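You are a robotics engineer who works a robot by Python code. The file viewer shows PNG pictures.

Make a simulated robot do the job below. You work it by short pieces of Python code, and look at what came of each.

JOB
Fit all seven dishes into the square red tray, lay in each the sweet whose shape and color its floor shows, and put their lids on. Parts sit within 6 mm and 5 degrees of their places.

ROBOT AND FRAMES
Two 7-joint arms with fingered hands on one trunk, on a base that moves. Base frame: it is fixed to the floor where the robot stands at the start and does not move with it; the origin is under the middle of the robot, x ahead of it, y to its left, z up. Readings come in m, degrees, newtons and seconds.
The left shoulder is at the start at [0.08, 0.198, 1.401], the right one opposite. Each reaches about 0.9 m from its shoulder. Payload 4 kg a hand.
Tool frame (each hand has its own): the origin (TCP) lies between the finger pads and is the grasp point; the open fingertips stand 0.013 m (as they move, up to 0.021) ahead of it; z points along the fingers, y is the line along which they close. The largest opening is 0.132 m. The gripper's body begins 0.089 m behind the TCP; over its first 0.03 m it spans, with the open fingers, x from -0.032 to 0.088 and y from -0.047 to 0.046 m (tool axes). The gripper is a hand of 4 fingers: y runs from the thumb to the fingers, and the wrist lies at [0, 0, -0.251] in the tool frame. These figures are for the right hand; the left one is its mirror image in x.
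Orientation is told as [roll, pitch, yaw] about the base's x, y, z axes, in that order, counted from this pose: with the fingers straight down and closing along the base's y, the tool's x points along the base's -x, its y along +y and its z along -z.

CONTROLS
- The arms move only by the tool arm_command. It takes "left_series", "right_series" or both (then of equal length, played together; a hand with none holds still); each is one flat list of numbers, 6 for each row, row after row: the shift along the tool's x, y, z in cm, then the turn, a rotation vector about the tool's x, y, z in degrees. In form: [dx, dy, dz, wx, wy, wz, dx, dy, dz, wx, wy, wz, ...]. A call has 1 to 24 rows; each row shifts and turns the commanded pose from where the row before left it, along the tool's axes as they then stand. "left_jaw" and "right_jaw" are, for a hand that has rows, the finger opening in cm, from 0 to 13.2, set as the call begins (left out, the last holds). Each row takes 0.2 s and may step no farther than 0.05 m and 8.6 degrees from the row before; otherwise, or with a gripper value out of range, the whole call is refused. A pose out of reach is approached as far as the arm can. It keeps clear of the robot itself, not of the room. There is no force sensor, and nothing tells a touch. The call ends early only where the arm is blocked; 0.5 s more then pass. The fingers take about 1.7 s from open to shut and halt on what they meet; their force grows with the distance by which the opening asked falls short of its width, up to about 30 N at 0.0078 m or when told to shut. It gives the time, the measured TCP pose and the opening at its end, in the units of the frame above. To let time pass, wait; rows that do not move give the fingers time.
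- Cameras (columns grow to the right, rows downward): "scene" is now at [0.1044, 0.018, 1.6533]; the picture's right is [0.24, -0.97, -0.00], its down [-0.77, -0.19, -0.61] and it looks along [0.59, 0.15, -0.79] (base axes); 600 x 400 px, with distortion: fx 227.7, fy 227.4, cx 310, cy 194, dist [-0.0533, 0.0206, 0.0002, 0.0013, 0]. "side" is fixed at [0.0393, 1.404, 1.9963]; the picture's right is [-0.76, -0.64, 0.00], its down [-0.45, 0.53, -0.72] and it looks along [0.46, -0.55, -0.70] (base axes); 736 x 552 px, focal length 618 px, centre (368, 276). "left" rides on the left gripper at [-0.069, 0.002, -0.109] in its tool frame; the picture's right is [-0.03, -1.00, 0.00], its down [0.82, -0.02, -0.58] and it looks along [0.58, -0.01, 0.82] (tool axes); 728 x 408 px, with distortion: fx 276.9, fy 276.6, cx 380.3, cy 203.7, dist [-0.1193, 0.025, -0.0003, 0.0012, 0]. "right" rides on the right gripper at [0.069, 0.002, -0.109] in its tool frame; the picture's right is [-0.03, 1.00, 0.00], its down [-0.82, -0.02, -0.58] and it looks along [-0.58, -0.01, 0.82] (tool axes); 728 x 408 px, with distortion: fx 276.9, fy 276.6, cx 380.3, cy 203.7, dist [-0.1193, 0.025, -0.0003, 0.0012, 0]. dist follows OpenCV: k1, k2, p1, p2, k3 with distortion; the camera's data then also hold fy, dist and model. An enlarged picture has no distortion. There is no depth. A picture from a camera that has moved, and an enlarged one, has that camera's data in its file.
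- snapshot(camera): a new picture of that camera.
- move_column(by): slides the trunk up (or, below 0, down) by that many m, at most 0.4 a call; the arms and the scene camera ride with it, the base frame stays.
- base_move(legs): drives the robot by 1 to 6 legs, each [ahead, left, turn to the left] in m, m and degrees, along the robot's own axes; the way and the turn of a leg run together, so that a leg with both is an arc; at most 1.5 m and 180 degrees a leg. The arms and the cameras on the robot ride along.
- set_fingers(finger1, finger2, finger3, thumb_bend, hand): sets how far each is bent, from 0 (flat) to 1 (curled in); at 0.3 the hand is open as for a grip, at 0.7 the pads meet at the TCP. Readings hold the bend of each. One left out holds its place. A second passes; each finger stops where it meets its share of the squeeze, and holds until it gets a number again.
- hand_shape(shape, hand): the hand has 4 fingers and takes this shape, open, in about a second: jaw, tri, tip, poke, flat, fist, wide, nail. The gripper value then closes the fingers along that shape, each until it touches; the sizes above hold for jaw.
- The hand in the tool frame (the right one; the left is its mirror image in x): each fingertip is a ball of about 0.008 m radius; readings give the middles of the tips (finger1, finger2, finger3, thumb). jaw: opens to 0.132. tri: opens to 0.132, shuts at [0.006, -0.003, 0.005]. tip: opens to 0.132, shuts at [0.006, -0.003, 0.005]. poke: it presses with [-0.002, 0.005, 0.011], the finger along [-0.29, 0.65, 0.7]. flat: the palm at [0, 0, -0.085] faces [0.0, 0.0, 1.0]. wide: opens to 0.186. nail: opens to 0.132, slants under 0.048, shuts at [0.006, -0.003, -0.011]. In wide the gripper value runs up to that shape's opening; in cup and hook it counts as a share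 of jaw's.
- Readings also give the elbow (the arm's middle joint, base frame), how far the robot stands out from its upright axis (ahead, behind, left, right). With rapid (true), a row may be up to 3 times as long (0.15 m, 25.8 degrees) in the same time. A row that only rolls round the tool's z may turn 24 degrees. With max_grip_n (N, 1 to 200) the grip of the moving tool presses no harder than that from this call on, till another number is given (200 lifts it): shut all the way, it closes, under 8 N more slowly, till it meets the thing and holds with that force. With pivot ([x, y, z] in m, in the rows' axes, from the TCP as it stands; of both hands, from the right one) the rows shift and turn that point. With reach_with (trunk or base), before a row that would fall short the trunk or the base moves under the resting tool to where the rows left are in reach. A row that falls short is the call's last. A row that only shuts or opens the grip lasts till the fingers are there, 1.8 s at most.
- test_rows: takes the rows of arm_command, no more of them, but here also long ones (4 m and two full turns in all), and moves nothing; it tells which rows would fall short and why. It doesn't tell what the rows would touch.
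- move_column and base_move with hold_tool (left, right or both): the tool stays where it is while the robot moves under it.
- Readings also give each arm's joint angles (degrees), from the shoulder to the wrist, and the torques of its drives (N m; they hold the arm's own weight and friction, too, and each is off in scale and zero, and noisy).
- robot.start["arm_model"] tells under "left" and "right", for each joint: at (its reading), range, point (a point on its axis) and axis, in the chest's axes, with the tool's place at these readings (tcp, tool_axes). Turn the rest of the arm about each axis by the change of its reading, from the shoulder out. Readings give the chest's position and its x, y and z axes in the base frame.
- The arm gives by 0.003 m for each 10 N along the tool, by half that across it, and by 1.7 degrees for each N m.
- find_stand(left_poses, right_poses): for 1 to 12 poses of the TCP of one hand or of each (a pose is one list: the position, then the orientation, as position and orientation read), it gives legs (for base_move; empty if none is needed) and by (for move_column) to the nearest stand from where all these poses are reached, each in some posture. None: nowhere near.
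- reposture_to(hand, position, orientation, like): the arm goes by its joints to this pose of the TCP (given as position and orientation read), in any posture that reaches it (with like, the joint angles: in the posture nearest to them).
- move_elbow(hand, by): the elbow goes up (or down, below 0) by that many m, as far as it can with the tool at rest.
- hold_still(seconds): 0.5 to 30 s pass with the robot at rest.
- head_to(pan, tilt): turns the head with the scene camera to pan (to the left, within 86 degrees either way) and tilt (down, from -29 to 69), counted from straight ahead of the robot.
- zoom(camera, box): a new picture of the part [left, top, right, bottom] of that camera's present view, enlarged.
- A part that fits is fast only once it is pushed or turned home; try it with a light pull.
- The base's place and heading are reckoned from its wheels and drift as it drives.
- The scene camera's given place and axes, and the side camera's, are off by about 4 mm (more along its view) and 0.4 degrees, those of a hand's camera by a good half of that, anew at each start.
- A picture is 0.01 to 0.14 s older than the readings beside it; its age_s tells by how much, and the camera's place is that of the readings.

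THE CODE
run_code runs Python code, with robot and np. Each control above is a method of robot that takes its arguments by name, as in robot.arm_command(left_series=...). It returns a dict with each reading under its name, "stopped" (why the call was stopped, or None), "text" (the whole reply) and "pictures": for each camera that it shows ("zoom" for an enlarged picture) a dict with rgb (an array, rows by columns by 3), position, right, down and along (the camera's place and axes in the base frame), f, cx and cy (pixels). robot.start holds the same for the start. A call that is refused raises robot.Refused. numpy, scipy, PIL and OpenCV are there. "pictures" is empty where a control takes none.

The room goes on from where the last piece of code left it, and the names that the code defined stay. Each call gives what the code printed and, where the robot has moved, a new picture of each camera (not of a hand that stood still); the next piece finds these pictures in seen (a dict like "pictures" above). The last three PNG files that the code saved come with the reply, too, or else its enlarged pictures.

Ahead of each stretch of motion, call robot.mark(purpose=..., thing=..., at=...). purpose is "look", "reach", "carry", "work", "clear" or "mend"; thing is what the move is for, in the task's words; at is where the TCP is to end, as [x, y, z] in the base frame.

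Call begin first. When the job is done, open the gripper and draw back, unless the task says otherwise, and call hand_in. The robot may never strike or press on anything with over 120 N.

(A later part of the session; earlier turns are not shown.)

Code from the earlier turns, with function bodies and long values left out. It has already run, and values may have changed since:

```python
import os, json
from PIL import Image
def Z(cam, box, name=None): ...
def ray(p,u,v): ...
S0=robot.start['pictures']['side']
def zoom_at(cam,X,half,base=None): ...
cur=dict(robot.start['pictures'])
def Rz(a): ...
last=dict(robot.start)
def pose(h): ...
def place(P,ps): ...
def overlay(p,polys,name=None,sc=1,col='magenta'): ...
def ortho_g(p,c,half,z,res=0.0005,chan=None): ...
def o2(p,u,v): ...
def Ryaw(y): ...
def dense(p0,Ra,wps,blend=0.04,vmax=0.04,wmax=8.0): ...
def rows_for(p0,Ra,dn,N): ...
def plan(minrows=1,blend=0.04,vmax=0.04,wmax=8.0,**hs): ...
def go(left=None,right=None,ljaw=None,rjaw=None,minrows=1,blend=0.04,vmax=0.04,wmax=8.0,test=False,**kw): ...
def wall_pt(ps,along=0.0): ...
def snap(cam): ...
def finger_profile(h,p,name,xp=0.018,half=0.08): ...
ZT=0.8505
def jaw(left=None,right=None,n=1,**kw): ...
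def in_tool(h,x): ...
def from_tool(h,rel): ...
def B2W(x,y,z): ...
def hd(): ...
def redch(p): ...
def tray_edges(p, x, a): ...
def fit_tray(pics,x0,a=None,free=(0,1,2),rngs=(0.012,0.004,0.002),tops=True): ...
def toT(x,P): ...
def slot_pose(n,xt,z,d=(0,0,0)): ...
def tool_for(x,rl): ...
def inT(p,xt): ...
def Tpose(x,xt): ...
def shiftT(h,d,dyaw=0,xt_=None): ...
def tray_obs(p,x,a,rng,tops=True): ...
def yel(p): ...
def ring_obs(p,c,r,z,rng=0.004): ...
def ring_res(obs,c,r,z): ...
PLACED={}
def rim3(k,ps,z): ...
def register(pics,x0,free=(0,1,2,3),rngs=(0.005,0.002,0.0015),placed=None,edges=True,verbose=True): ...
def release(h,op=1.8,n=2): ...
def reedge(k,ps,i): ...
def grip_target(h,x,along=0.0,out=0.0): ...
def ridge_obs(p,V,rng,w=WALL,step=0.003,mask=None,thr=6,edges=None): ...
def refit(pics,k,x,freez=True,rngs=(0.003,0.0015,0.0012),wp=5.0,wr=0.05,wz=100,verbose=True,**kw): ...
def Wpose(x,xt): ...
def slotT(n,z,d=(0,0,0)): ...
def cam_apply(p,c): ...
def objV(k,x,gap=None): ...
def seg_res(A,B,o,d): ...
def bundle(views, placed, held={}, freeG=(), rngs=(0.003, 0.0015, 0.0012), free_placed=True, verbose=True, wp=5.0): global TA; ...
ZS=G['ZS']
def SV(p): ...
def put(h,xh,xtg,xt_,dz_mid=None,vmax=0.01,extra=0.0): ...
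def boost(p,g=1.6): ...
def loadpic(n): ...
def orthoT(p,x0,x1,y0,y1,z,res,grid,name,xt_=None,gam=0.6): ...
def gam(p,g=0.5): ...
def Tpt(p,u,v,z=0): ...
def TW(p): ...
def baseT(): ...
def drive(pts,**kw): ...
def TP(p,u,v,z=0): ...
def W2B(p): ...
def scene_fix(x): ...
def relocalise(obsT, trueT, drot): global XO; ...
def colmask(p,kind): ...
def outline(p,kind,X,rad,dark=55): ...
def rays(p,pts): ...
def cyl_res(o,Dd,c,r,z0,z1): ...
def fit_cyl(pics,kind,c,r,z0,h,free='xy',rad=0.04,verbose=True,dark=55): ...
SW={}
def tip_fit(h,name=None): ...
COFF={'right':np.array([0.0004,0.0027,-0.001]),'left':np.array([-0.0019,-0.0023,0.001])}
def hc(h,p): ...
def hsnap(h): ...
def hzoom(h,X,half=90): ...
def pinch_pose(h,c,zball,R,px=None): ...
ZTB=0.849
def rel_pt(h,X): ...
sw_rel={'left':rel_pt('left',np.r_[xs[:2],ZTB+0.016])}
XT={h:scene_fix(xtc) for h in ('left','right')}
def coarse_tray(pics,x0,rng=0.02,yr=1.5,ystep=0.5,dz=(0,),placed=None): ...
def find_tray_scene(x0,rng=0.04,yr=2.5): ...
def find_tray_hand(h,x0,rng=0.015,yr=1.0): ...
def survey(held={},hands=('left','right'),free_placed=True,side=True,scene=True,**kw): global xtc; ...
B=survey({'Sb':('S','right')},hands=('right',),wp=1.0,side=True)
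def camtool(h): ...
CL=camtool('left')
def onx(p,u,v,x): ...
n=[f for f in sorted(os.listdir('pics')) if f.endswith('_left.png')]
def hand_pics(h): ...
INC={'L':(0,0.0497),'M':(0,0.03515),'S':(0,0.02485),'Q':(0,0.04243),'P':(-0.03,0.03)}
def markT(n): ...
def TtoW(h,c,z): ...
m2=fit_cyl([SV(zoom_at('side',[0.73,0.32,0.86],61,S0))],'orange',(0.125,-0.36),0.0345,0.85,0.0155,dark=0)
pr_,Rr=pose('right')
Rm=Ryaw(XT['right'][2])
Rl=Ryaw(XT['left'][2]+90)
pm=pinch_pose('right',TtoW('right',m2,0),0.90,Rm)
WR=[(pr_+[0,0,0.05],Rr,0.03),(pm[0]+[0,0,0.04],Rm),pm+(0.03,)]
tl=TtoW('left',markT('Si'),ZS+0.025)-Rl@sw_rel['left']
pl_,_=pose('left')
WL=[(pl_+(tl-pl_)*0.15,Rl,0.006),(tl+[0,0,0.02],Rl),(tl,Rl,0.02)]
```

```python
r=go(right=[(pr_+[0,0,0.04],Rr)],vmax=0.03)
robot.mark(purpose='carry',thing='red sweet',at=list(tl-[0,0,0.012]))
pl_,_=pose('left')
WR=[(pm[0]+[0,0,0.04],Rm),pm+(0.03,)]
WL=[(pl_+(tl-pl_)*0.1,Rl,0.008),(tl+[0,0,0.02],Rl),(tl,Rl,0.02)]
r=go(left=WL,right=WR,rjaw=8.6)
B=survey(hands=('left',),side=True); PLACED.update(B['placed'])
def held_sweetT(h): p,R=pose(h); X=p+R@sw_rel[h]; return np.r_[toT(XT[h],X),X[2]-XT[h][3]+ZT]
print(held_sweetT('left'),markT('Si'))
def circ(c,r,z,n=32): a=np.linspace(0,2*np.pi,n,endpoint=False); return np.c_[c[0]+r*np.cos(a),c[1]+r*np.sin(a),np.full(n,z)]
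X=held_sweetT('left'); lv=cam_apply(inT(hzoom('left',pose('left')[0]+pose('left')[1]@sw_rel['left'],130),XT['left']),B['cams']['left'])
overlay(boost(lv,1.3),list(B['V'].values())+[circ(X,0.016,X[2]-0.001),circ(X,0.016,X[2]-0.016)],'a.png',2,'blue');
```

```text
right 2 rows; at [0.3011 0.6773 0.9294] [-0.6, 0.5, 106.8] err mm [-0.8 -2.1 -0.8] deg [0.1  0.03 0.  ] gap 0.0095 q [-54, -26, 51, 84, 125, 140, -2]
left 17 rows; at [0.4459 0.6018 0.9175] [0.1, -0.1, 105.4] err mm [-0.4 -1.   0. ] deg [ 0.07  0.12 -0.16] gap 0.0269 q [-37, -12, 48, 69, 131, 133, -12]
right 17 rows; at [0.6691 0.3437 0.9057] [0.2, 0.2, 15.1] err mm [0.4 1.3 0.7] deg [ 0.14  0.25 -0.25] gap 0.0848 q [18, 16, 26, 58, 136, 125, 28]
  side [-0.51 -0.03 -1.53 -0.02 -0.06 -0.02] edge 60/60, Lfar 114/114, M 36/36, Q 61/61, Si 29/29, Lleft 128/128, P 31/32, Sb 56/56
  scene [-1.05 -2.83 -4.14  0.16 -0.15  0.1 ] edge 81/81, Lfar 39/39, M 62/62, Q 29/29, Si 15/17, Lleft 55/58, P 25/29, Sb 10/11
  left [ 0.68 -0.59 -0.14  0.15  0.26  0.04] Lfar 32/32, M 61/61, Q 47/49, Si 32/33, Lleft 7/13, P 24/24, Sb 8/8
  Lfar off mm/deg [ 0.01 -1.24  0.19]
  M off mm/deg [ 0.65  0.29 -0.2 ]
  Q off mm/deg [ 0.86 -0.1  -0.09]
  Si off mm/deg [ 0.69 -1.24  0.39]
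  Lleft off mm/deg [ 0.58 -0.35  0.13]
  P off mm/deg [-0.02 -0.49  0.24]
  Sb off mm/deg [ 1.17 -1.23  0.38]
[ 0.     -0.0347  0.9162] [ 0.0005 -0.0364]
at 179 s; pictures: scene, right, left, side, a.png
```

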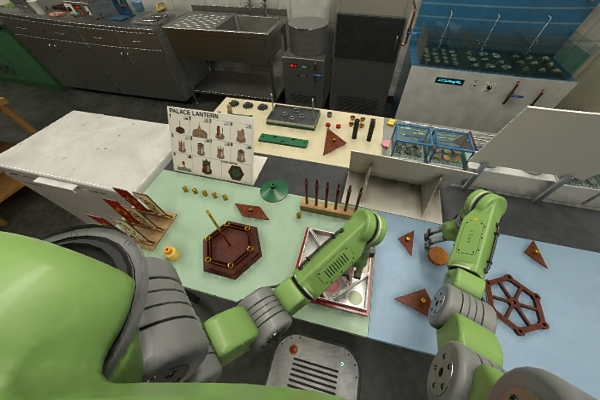

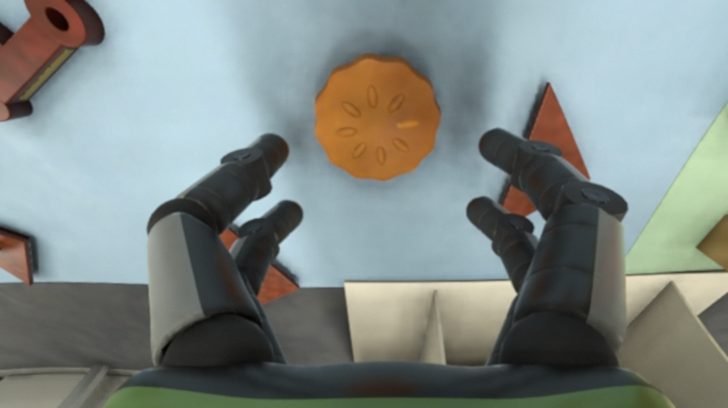

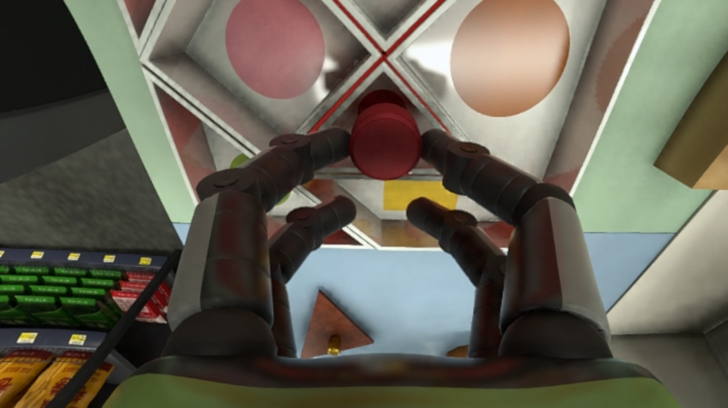

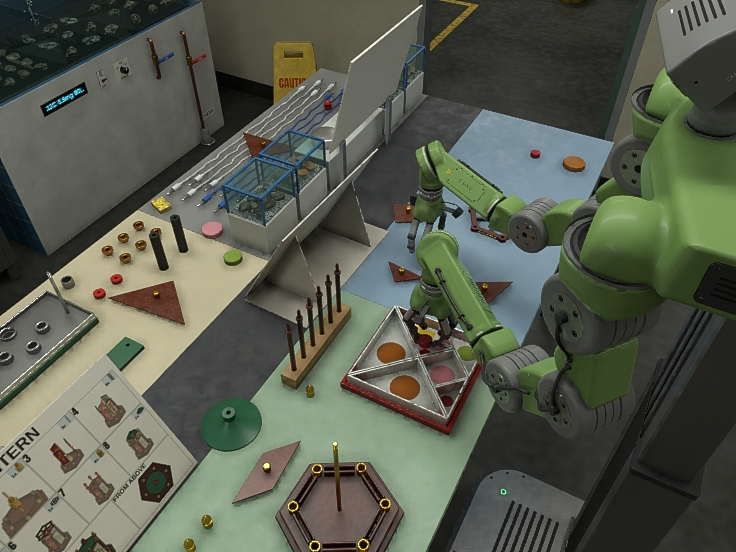

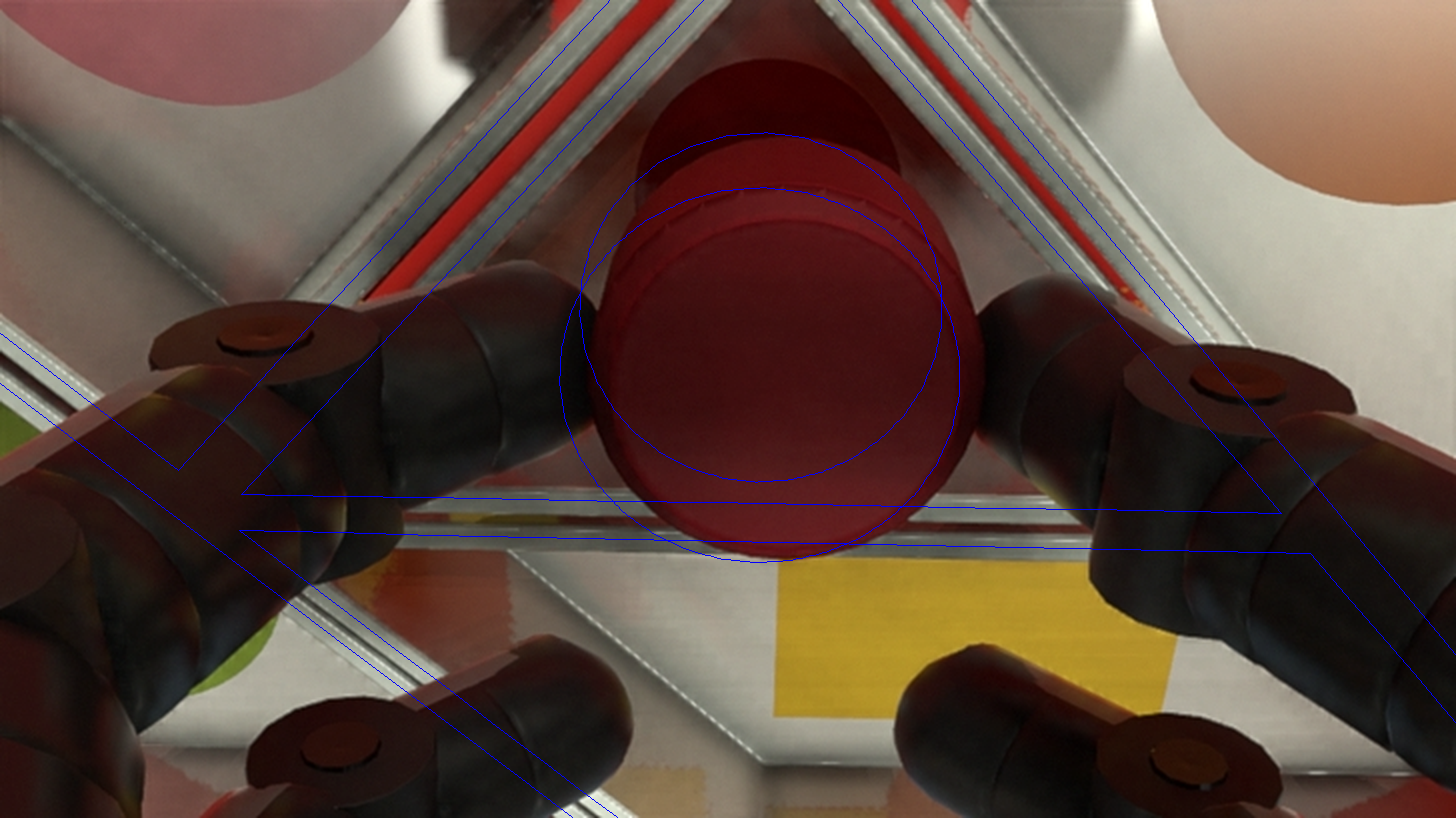

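```python
pz=hzoom('right',TtoW('right',m2,0.86),110); xm=fit_cyl([pz],'orange',TtoW('right',m2,0),0.035,ZTB,0.0155,'xyr')
Rm=pose('right')[1]; Rm=Ryaw(XT['right'][2])
r=go(left=[shiftT('left',(-0.0017,-0.002,-0.004),0,XT['left']),shiftT('left',(-0.0017,-0.002,-0.014),0,XT['left'])],
     right=[pinch_pose('right',xm,0.88,Rm),pinch_pose('right',xm,0.8598,Rm)],vmax=0.014,blend=0.003)
assert not r.get('stopped')
xm=fit_cyl([hzoom('right',np.r_[xm[:2],0.86],130)],'orange',xm,xm[2],ZTB,0.0155,'xyr'); print(rel_pt('right',np.r_[xm[:2],ZTB+0.0155]))
jaw(left=3.7,right=6.5,n=2)
pz=hzoom('right',np.r_[xm[:2],0.86],130); xm=fit_cyl([pz],'orange',xm,xm[2],ZTB,0.0155); sw_rel['right']=rel_pt('right',np.r_[xm[:2],ZTB+0.0155]); print(sw_rel['right'])
lv=hzoom('left',TtoW('left',markT('Si'),0.875),110)
```

```text
orange [0.6531 0.3355 0.0349 0.849  0.0155] inl 312/334
left 5 rows; at [0.4463 0.5996 0.9033] [0.1, -0.1, 105.4] err mm [ 1.5  0.2 -0.2] deg [0. 0. 0.] gap 0.0265 q [-37, -11, 45, 69, 133, 130, -9]
right 5 rows; at [0.6692 0.3395 0.8634] [0.0, -0.3, 15.6] err mm [-1.3 -0.8 -1.4] deg [ 0.08 -0.29  0.25] gap 0.0843 q [19, 18, 20, 56, 142, 114, 33]
orange [0.6532 0.335  0.0348 0.849  0.0155] inl 284/314
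[ 0.0167  0.     -0.0012]
left gap 0.0379 bend [0.59, 0.59, 0.59, 0.58] tips [[-18.2, 26.2, 5.7], [17.2, 25.4, 5.2], [17.9, -26.2, 4.9], [-18.9, -27.7, 5.5]] [0.4459, 0.5979, 0.9051] [0.1, -0.1, 105.4]
right gap 0.0578 bend [0.5, 0.6, 0.59, 0.5] tips [[17.4, 39.7, 5.5], [-17.6, 26.2, 4.1], [-17.8, -27.2, 4.6], [18.6, -40.9, 5.3]] [0.6688, 0.3393, 0.8634] [0.0, -0.2, 15.6]
orange [0.6537 0.3333 0.0348 0.849  0.0155] inl 150/164
[ 0.0162 -0.0017 -0.0012]
at 183 s; pictures: scene, right, left, side, 427_zoom.png, 430_zoom.png, 432_zoom.png
```

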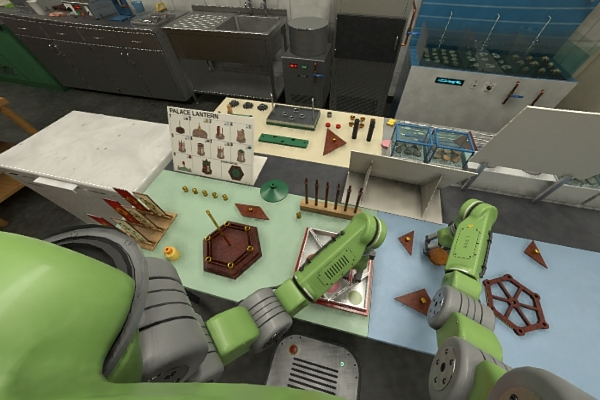

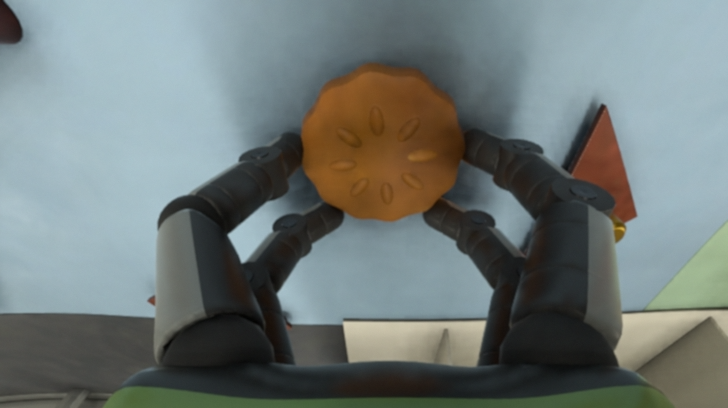

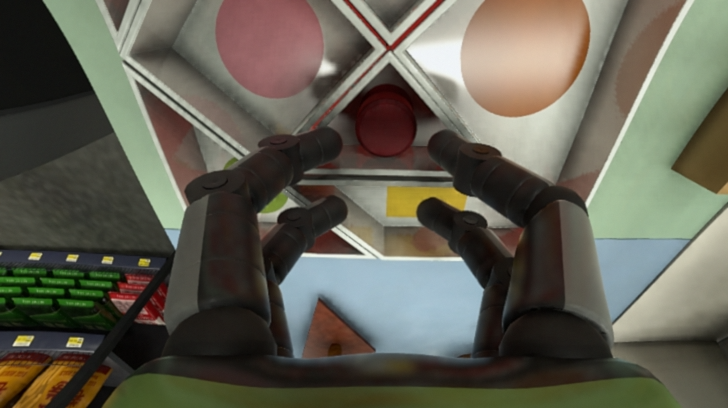

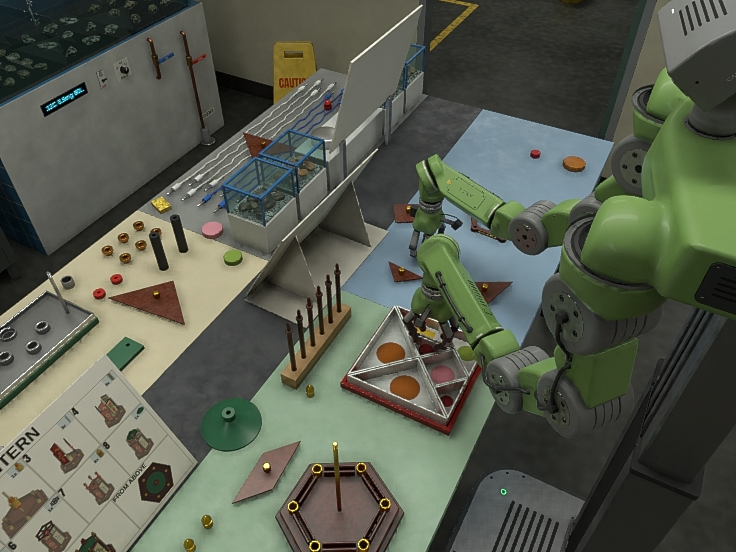

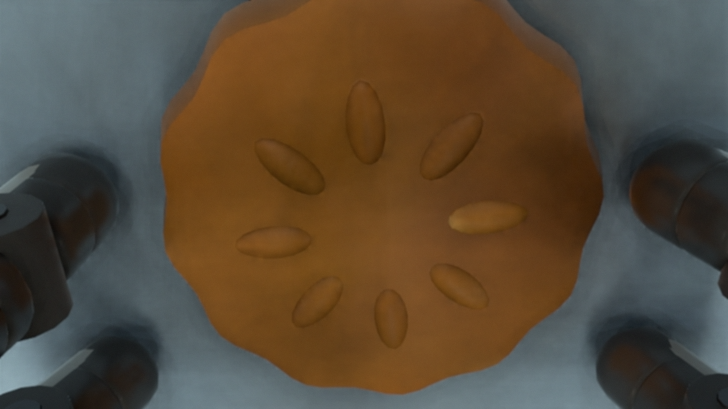

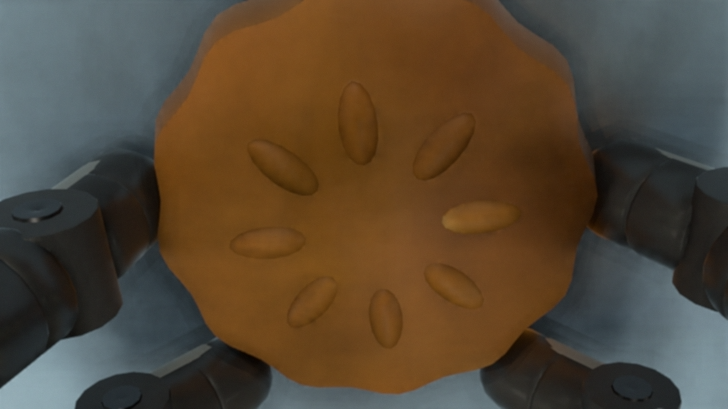

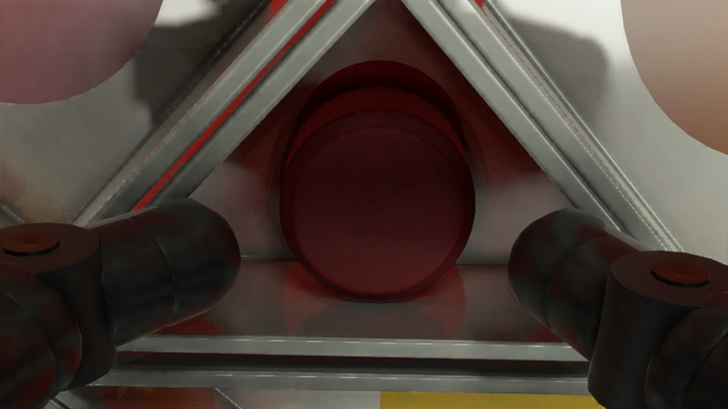

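```python
B=survey(hands=('left',),side=True)
ZD=ZS-0.029
lv=cam_apply(inT(hzoom('left',TtoW('left',markT('Si'),0.875),90),XT['left']),B['cams']['left'])
c=markT('Si')
overlay(boost(lv,2.2),[circ(c,0.0147,ZD),circ(c,0.016,ZD+0.015)],'a.png',2,'cyan')
sv=cam_apply(SV(zoom_at('side',[0.52,0.63,0.88],61)),B['cams']['side']); overlay(boost(sv,1.6),[circ(c,0.016,ZD+0.015)],'b.png',2,'cyan');
```

```text
side [-0.78 -0.07 -1.16 -0.01 -0.07 -0.03] edge 60/60, Lfar 116/116, M 29/32, Q 61/61, Si 34/35, Lleft 128/128, P 23/25, Sb 56/56
  scene [-0.65 -3.69 -4.05  0.21 -0.14  0.14] edge 82/82, ring 0/3, Lfar 45/45, M 53/53, Q 25/26, Si 11/12, Lleft 60/64, P 30/36, Sb 7/9
  left [ 0.74 -0.37  0.27  0.23  0.21  0.06] Lfar 36/36, M 62/62, Q 46/47, Si 67/68, Lleft 11/11, P 30/30, Sb 5/5
  Lfar off mm/deg [ 0.34 -0.83  0.11]
  M off mm/deg [ 0.56  0.25 -0.21]
  Q off mm/deg [ 0.81 -0.15 -0.12]
  Si off mm/deg [0.83 0.7  0.15]
  Lleft off mm/deg [ 0.56 -0.4   0.13]
  P off mm/deg [-0.04 -0.55  0.2 ]
  Sb off mm/deg [ 1.09 -1.24  0.39]
at 183 s; pictures: a.png, b.png
```

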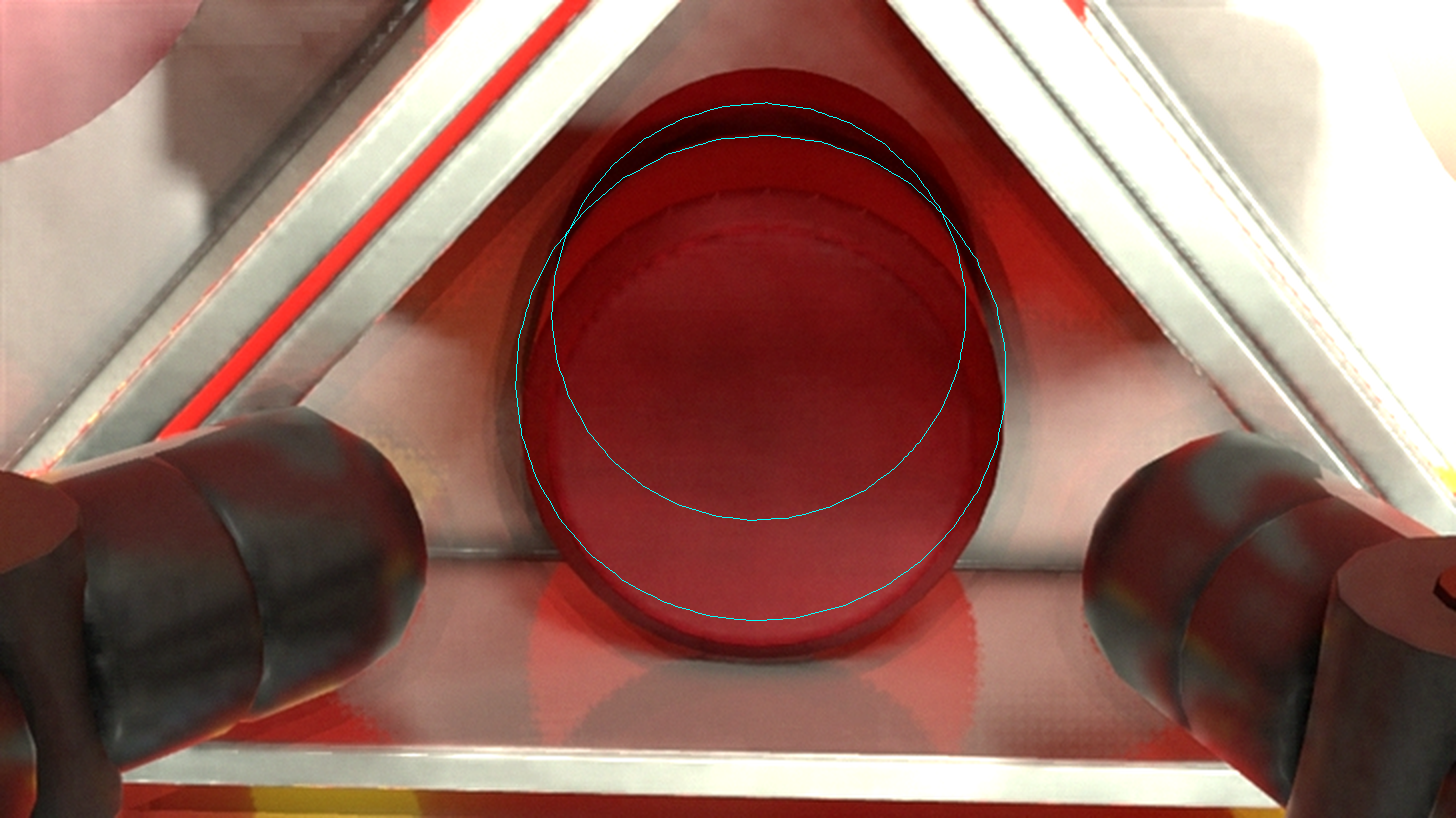

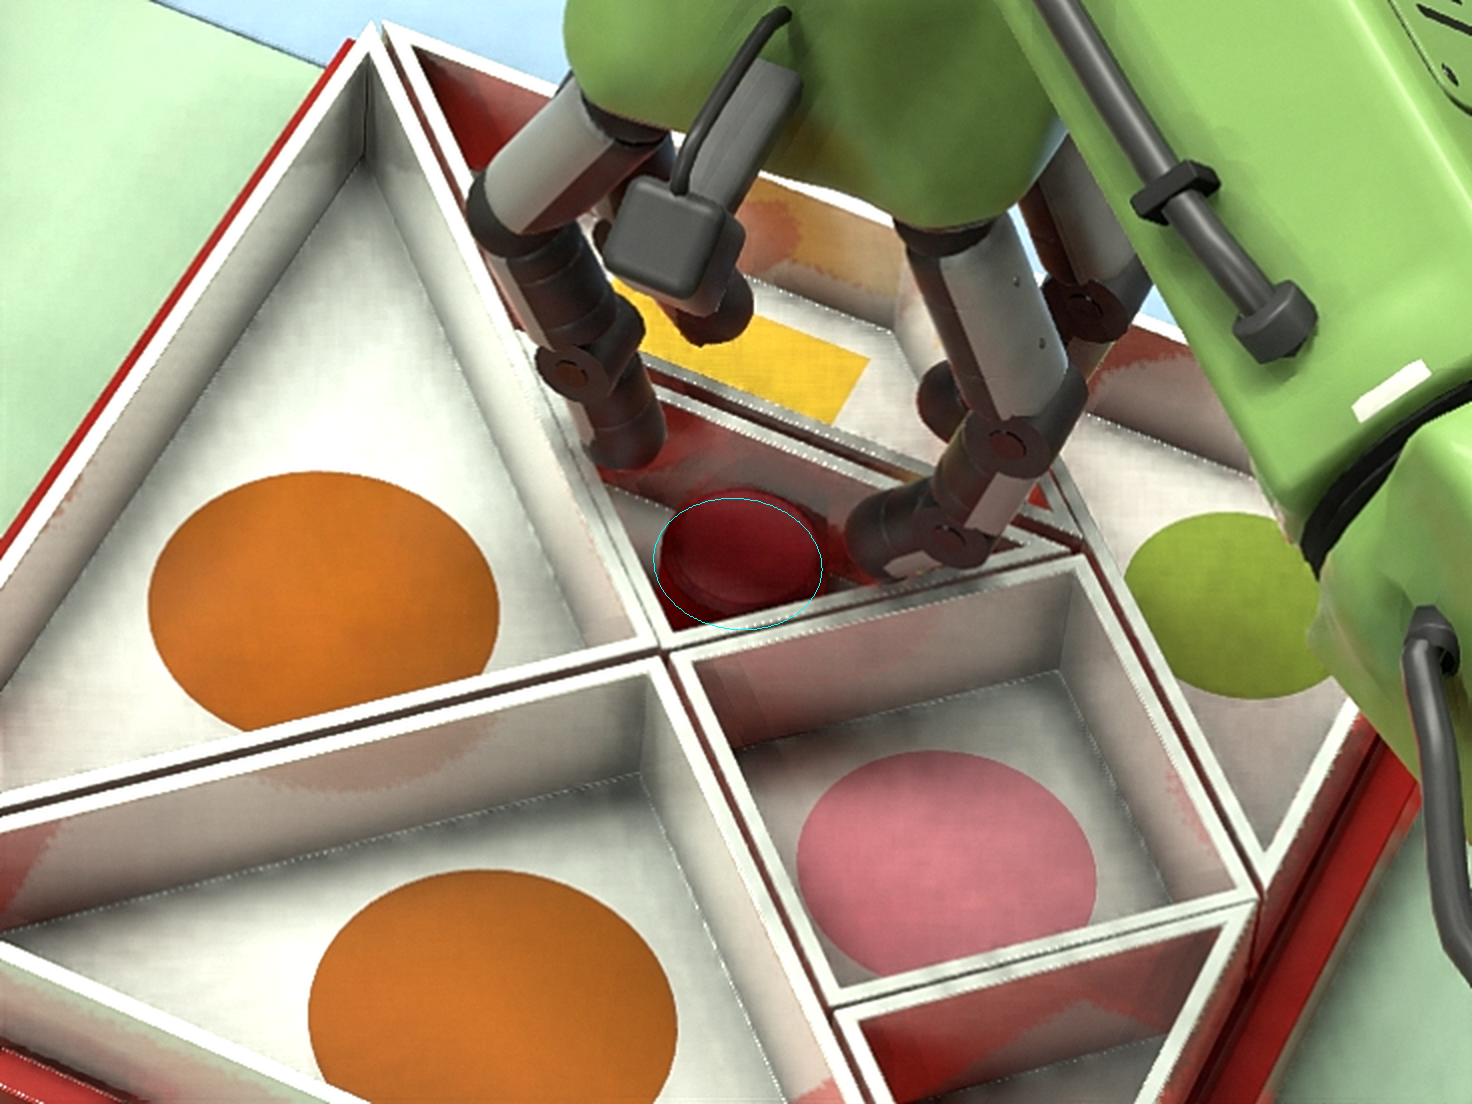

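```python
PLACED.update(B['placed'])
robot.mark(purpose='carry',thing='mooncake sweet',at=list(TtoW('right',markT('Lfar'),0.885)))
pl_,Rl=pose('left'); pr_,Rr=pose('right')
WL=[(pl_+[0,0,0.04],Rl,0.04),(B2W(0.37,0.2,1.0),Ryaw(hd()+180))]
tr=TtoW('right',markT('Lfar'),ZS+0.025)-Rr@sw_rel['right']
WR=[(pr_+[0,0,0.085],Rr,0.02),(tr+[0,0,0.03],Rr,0.035),(tr,Rr,0.02)]
t=go(left=WL,right=WR,test=True,blend=0.025)
if 'every row' in t['text']:
    r=go(left=WL,right=WR,blend=0.025)
    B=survey(hands=('right',),side=True); PLACED.update(B['placed'])
    def held_view(h,half=150): p,R=pose(h); return cam_apply(inT(hzoom(h,p+R@sw_rel[h],half),XT[h]),B['cams'][h])
    X=held_sweetT('right')+B['cams']['right'][:3]; hv=held_view('right',170); print(X,markT('Lfar'),last['right_fingertips'])
    xs=fit_cyl([hv],'orange',X,0.0348,X[2]-0.0155,0.0155,rad=0.02)
    overlay(boost(hv,1.3),list(B['V'].values())+[circ(X,0.035,X[2]-0.001),circ(X,0.035,X[2]-0.0155)],'a.png',2,'blue');
```

```text
19 rows; every row is in reach
left fingertips at the last pose, as now bent (base frame): [[0.344, 0.798, 0.994], [0.379, 0.808, 0.994], [0.365, 0.858, 0.994], [0.329, 0.849, 0.994]]
right fingertips at the last pose, as now bent (base frame): [[0.488, 0.713, 0.909], [0.526, 0.71, 0.911], [0.541, 0.655, 0.911], [0.509, 0.634, 0.91]]
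left 19 rows; at [0.3544 0.8289 0.999 ] [-0.1, 0.0, -164.9] err mm [-1.6  1.6 -1. ] deg [0.1  0.03 0.07] gap 0.0373 q [0, -39, 66, 91, 106, 163, 16]
right 19 rows; at [0.5166 0.6776 0.9139] [-0.1, -0.2, 15.5] err mm [ 2.4 -0.1 -0.8] deg [-0.1  -0.03 -0.1 ] gap 0.0628 q [-27, 10, 24, 72, 130, 134, 67]
  side [-0.62 -1.22  0.85  0.07 -0.02  0.01] edge 6/6, Lfar 42/43, M 17/17, Q 19/22, Si 4/4, Lleft 82/82, P 1/1, Sb 47/47
  scene [ 0.87  0.62 -1.65 -0.03  0.04 -0.03] edge 61/61, ring 1/3, Lfar 63/65, M 30/33, Q 68/68, Si 43/43, Lleft 118/118, P 7/8, Sb 56/56
  right [ 0.74  0.99  0.32 -0.06  0.09 -0.19] Lfar 83/83, Si 25/25, Lleft 44/44, P 62/62
  Lfar off mm/deg [1.23 0.31 0.01]
  M off mm/deg [ 0.46  0.14 -0.1 ]
  Q off mm/deg [ 0.61 -0.21 -0.02]
  Si off mm/deg [ 1.23  2.33 -0.04]
  Lleft off mm/deg [ 0.31 -0.45  0.15]
  P off mm/deg [-0.09 -0.6   0.33]
  Sb off mm/deg [ 0.94 -1.39  0.41]
[ 0.0731 -0.0003  0.9132] [0.0715 0.0003] [[0.0186, 0.0412, 0.0062], [-0.0181, 0.0343, 0.0053], [-0.0175, -0.0347, 0.0048], [0.0193, -0.0412, 0.0051]]
orange [0.0702 0.0003 0.0348 0.8977 0.0155] inl 113/204
at 188 s; pictures: scene, right, left, side, a.png
```

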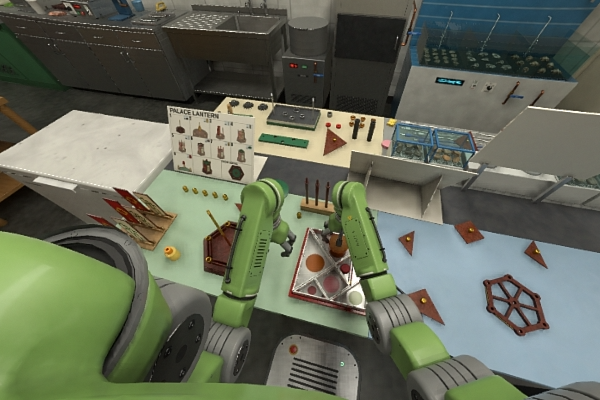

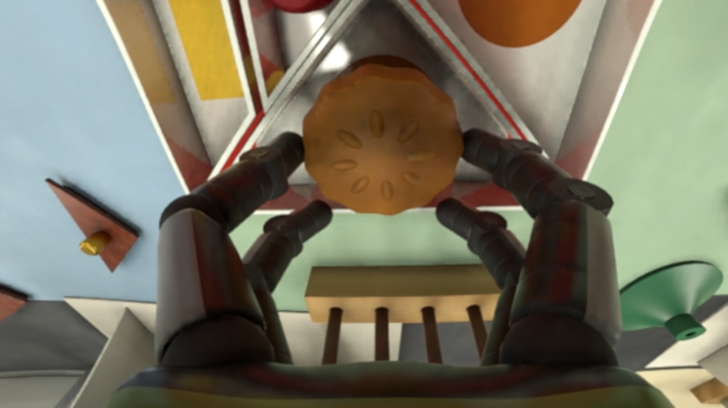

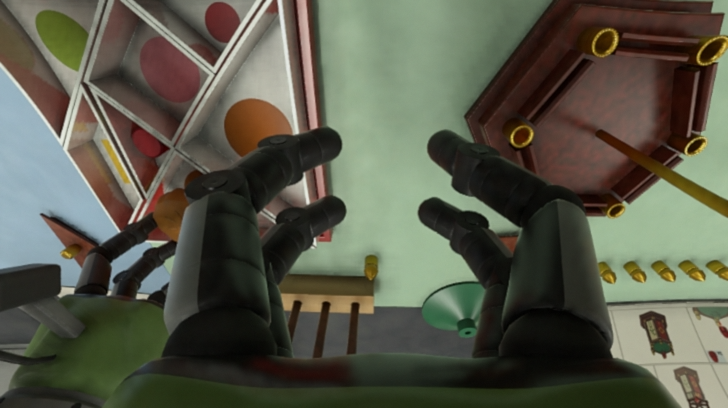

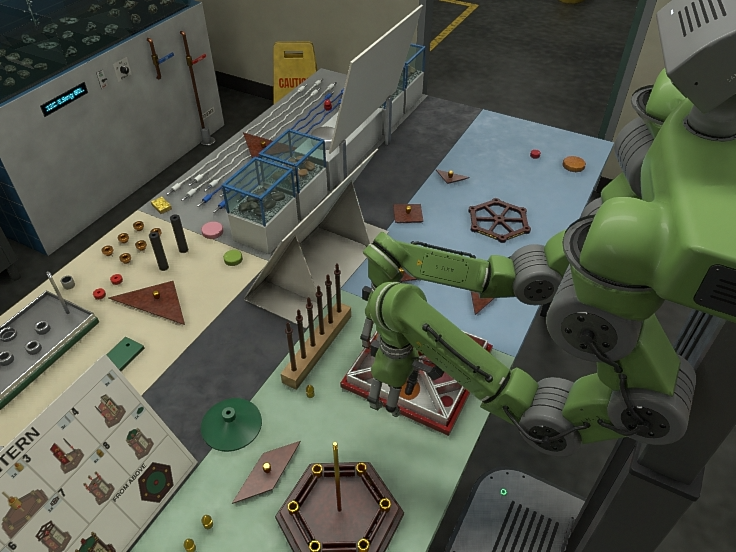

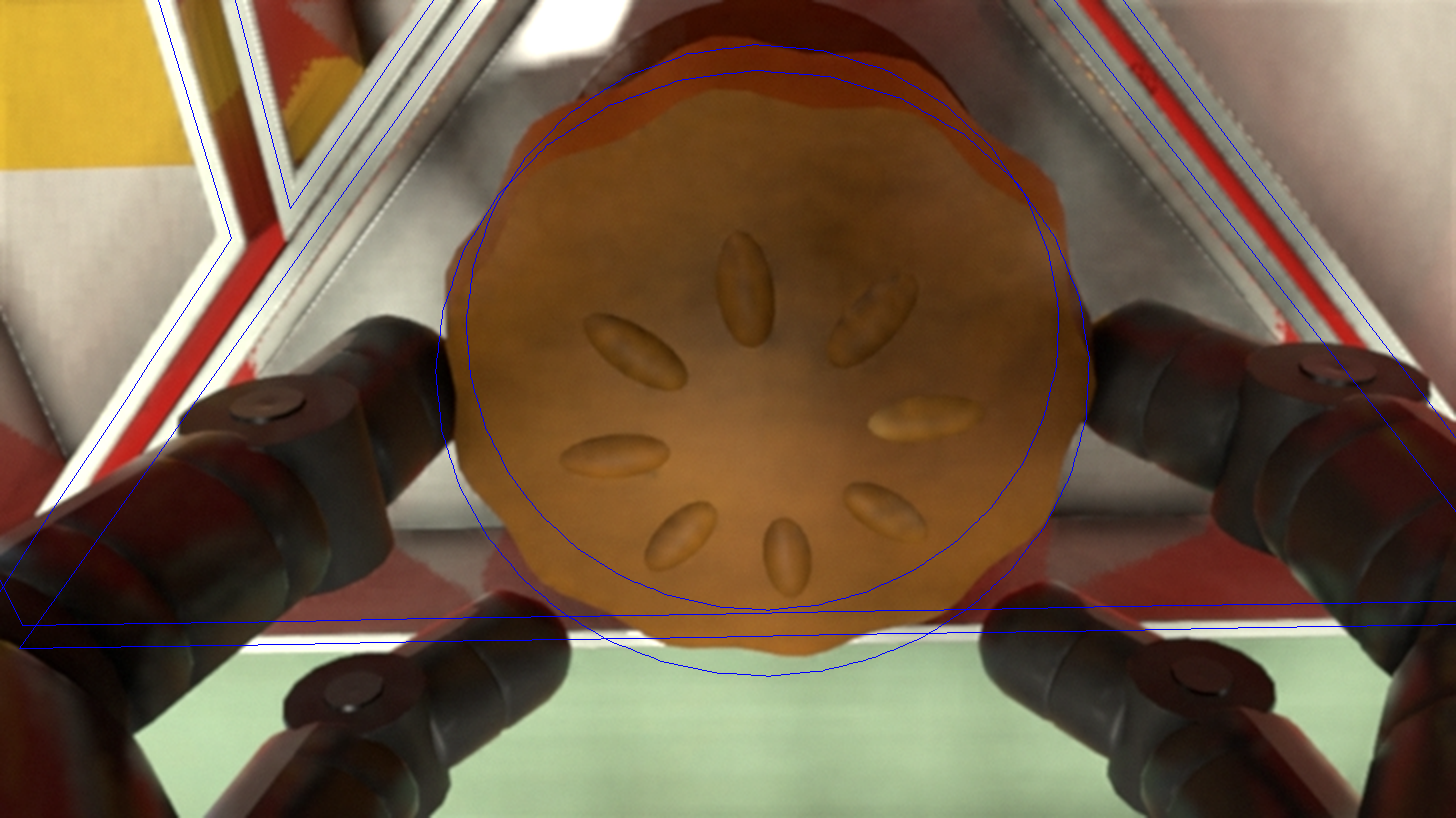

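```python
q0=np.array(last['right_joint torques'])
r=go(right=[shiftT('right',(-0.0012,0.0002,-0.005),0,XT['right']),shiftT('right',(-0.0012,0.0002,-0.030),0,XT['right'])],vmax=0.01,blend=0.003)
print((np.array(last['right_joint torques'])-q0).round(1))
jaw(right=7.5,n=3)
B=survey(hands=('right',),side=True); c=place([INC['L']],B['placed']['Lfar'][1])[0]
hv=held_view('right',170)
overlay(boost(hv,1.3),list(B['V'].values())+[circ(c,0.035,ZD+0.015),circ(c,0.0335,ZD)],'a.png',2,'blue');
```

```text
right 5 rows; at [0.5158 0.6781 0.8846] [-0.1, -0.2, 15.4] err mm [0.4 0.6 0.7] deg [ 0.  -0.  -0.1] gap 0.0628 q [-28, 11, 20, 71, 135, 126, 72]
[-0.1 -0.1 -0.8  0.   0.2 -0.1  0. ]
right gap 0.0758 bend [0.46, 0.47, 0.48, 0.47] tips [[18.2, 47.7, 5.0], [-17.8, 45.1, 4.8], [-17.3, -45.2, 4.7], [19.3, -45.8, 5.3]] [0.517, 0.6772, 0.8853] [0.0, -0.2, 15.4]
  side [-1.19 -1.23  2.31  0.1  -0.03  0.02] edge 24/25, Lfar 32/35, M 17/17, Q 21/22, Si 2/5, Lleft 81/82, P 1/2, Sb 48/48
  scene [-0.31 -0.12 -1.74  0.   -0.04  0.05] edge 60/60, ring 1/3, Lfar 58/60, M 30/35, Q 68/68, Si 40/41, Lleft 115/115, P 6/10, Sb 56/56
  right [-0.89  0.11 -0.2  -0.02 -0.05  0.1 ] Lfar 64/66, Si 22/22, Lleft 36/36, P 44/44
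  Lfar off mm/deg [0.41 1.93 0.17]
  M off mm/deg [ 0.28  0.05 -0.09]
  Q off mm/deg [ 0.45 -0.25 -0.  ]
  Si off mm/deg [ 1.2   2.3  -0.04]
  Lleft off mm/deg [ 0.01 -0.34  0.23]
  P off mm/deg [-0.23 -0.66  0.3 ]
  Sb off mm/deg [ 0.78 -1.42  0.41]
at 191 s; pictures: scene, right, side, a.png
```

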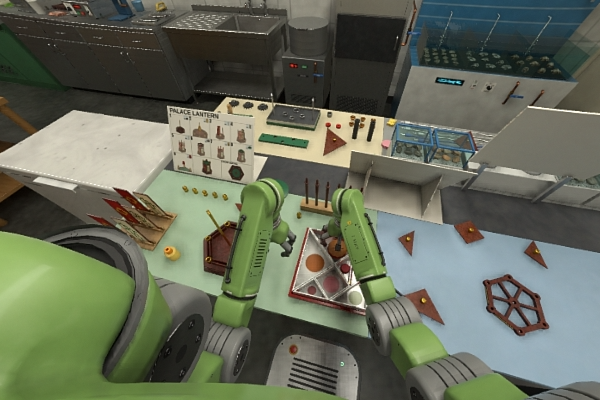

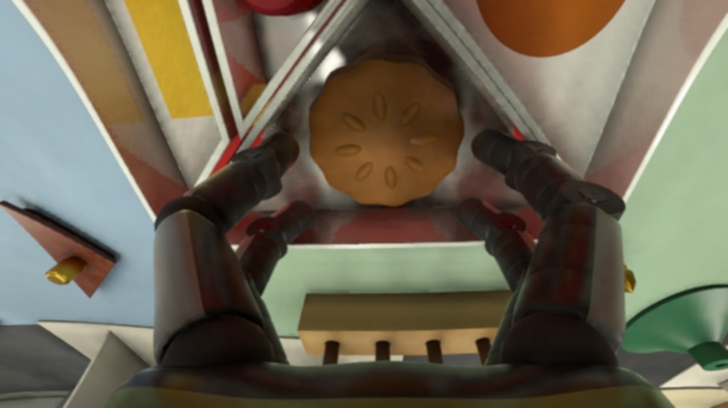

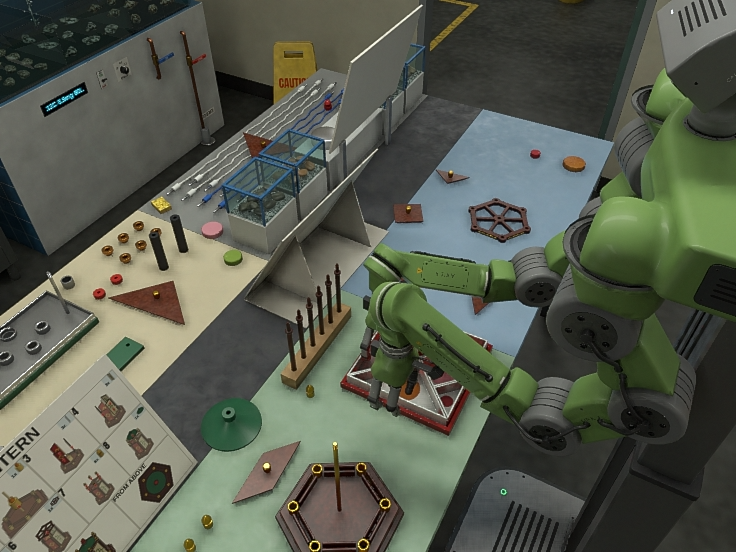

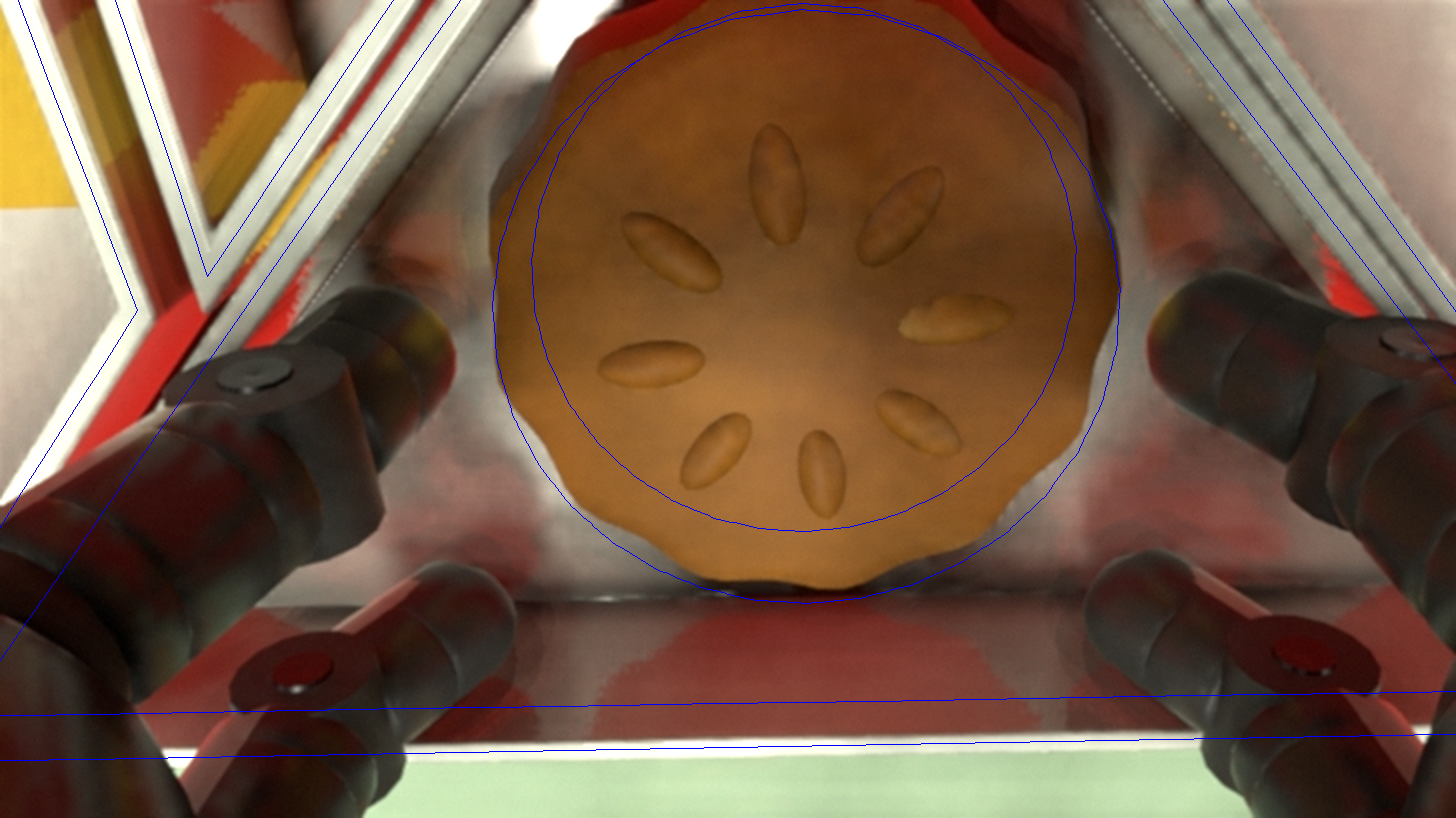

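```python
PLACED.update(B['placed'])
robot.mark(purpose='clear',thing='mooncake sweet',at=list(B2W(0.36,-0.125,0.96)))
pr_,Rr=pose('right')
r=go(right=[(pr_+[0,0,0.055],Rr,0.025),(B2W(0.36,-0.125,0.96),Ryaw(hd()+90))],blend=0.015)
XO=np.r_[XT['right'][:3],ZT]
robot.mark(purpose='reach',thing='mooncake sweet and red sweet',at=[*TW((-0.101,-0.977,0))[:2],0.865])
r=drive([(-0.455,-0.87,0)])
B=bundle({'side':[SV(zoom_at('side',[0.51,0.66,0.89],85))]},PLACED); PLACED.update(B['placed'])
sv=cam_apply(SV(zoom_at('side',[0.51,0.66,0.89],75)),B['cams']['side']); overlay(boost(sv,1.3),[circ(markT('Si'),0.016,ZD+0.015),circ(markT('Lfar'),0.035,ZD+0.015)],'a.png',2,'cyan')
xm=fit_cyl([hsnap('right')],'orange',TW((-0.101,-0.977,0)),0.0348,ZTB,0.0155); print(W2B(xm))
snap('scene'); cz=zoom_at('scene',np.r_[TW((-0.03,-0.95,0))[:2],0.86],55); xr=scene_fix(fit_cyl([cz],'red',TW((0.026,-0.972,0)),0.0156,0.85,0.016,dark=0)); print(W2B(xr))
```

```text
right 16 rows; at [0.4309 0.514  0.9597] [0.0, 0.2, 105.3] err mm [-0.6  0.8 -0.3] deg [-0.19 -0.05  0.27] gap 0.0757 q [-15, -40, 64, 87, 123, 144, -43]
legs [[-0.056, -0.861, 0.508]]
at T [-0.454 -0.874  0.032] t 199.6 [0.434, 0.275, 0.275, 0.29]
  side [-2.14 -0.03  1.15  0.04 -0.09 -0.01] edge 52/52, Lfar 128/128, M 86/86, Q 68/68, Si 56/56, Lleft 128/128, P 82/82, Sb 56/56
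  Lfar off mm/deg [0.39 1.93 0.18]
  M off mm/deg [ 0.18  0.01 -0.23]
  Q off mm/deg [ 0.39 -0.17 -0.04]
  Si off mm/deg [ 1.05  2.3  -0.1 ]
  Lleft off mm/deg [-0.03 -0.29  0.17]
  P off mm/deg [-0.12 -0.8   0.23]
  Sb off mm/deg [ 0.67 -1.3   0.42]
orange [ 0.5992 -0.3173  0.0348  0.849   0.0155] inl 65/82
[ 0.3584 -0.1085]
red [ 0.725  -0.2879  0.0156  0.85    0.016 ] inl 40/46
[ 0.4839 -0.1059]
at 200 s; pictures: scene, right, left, side, a.png
```

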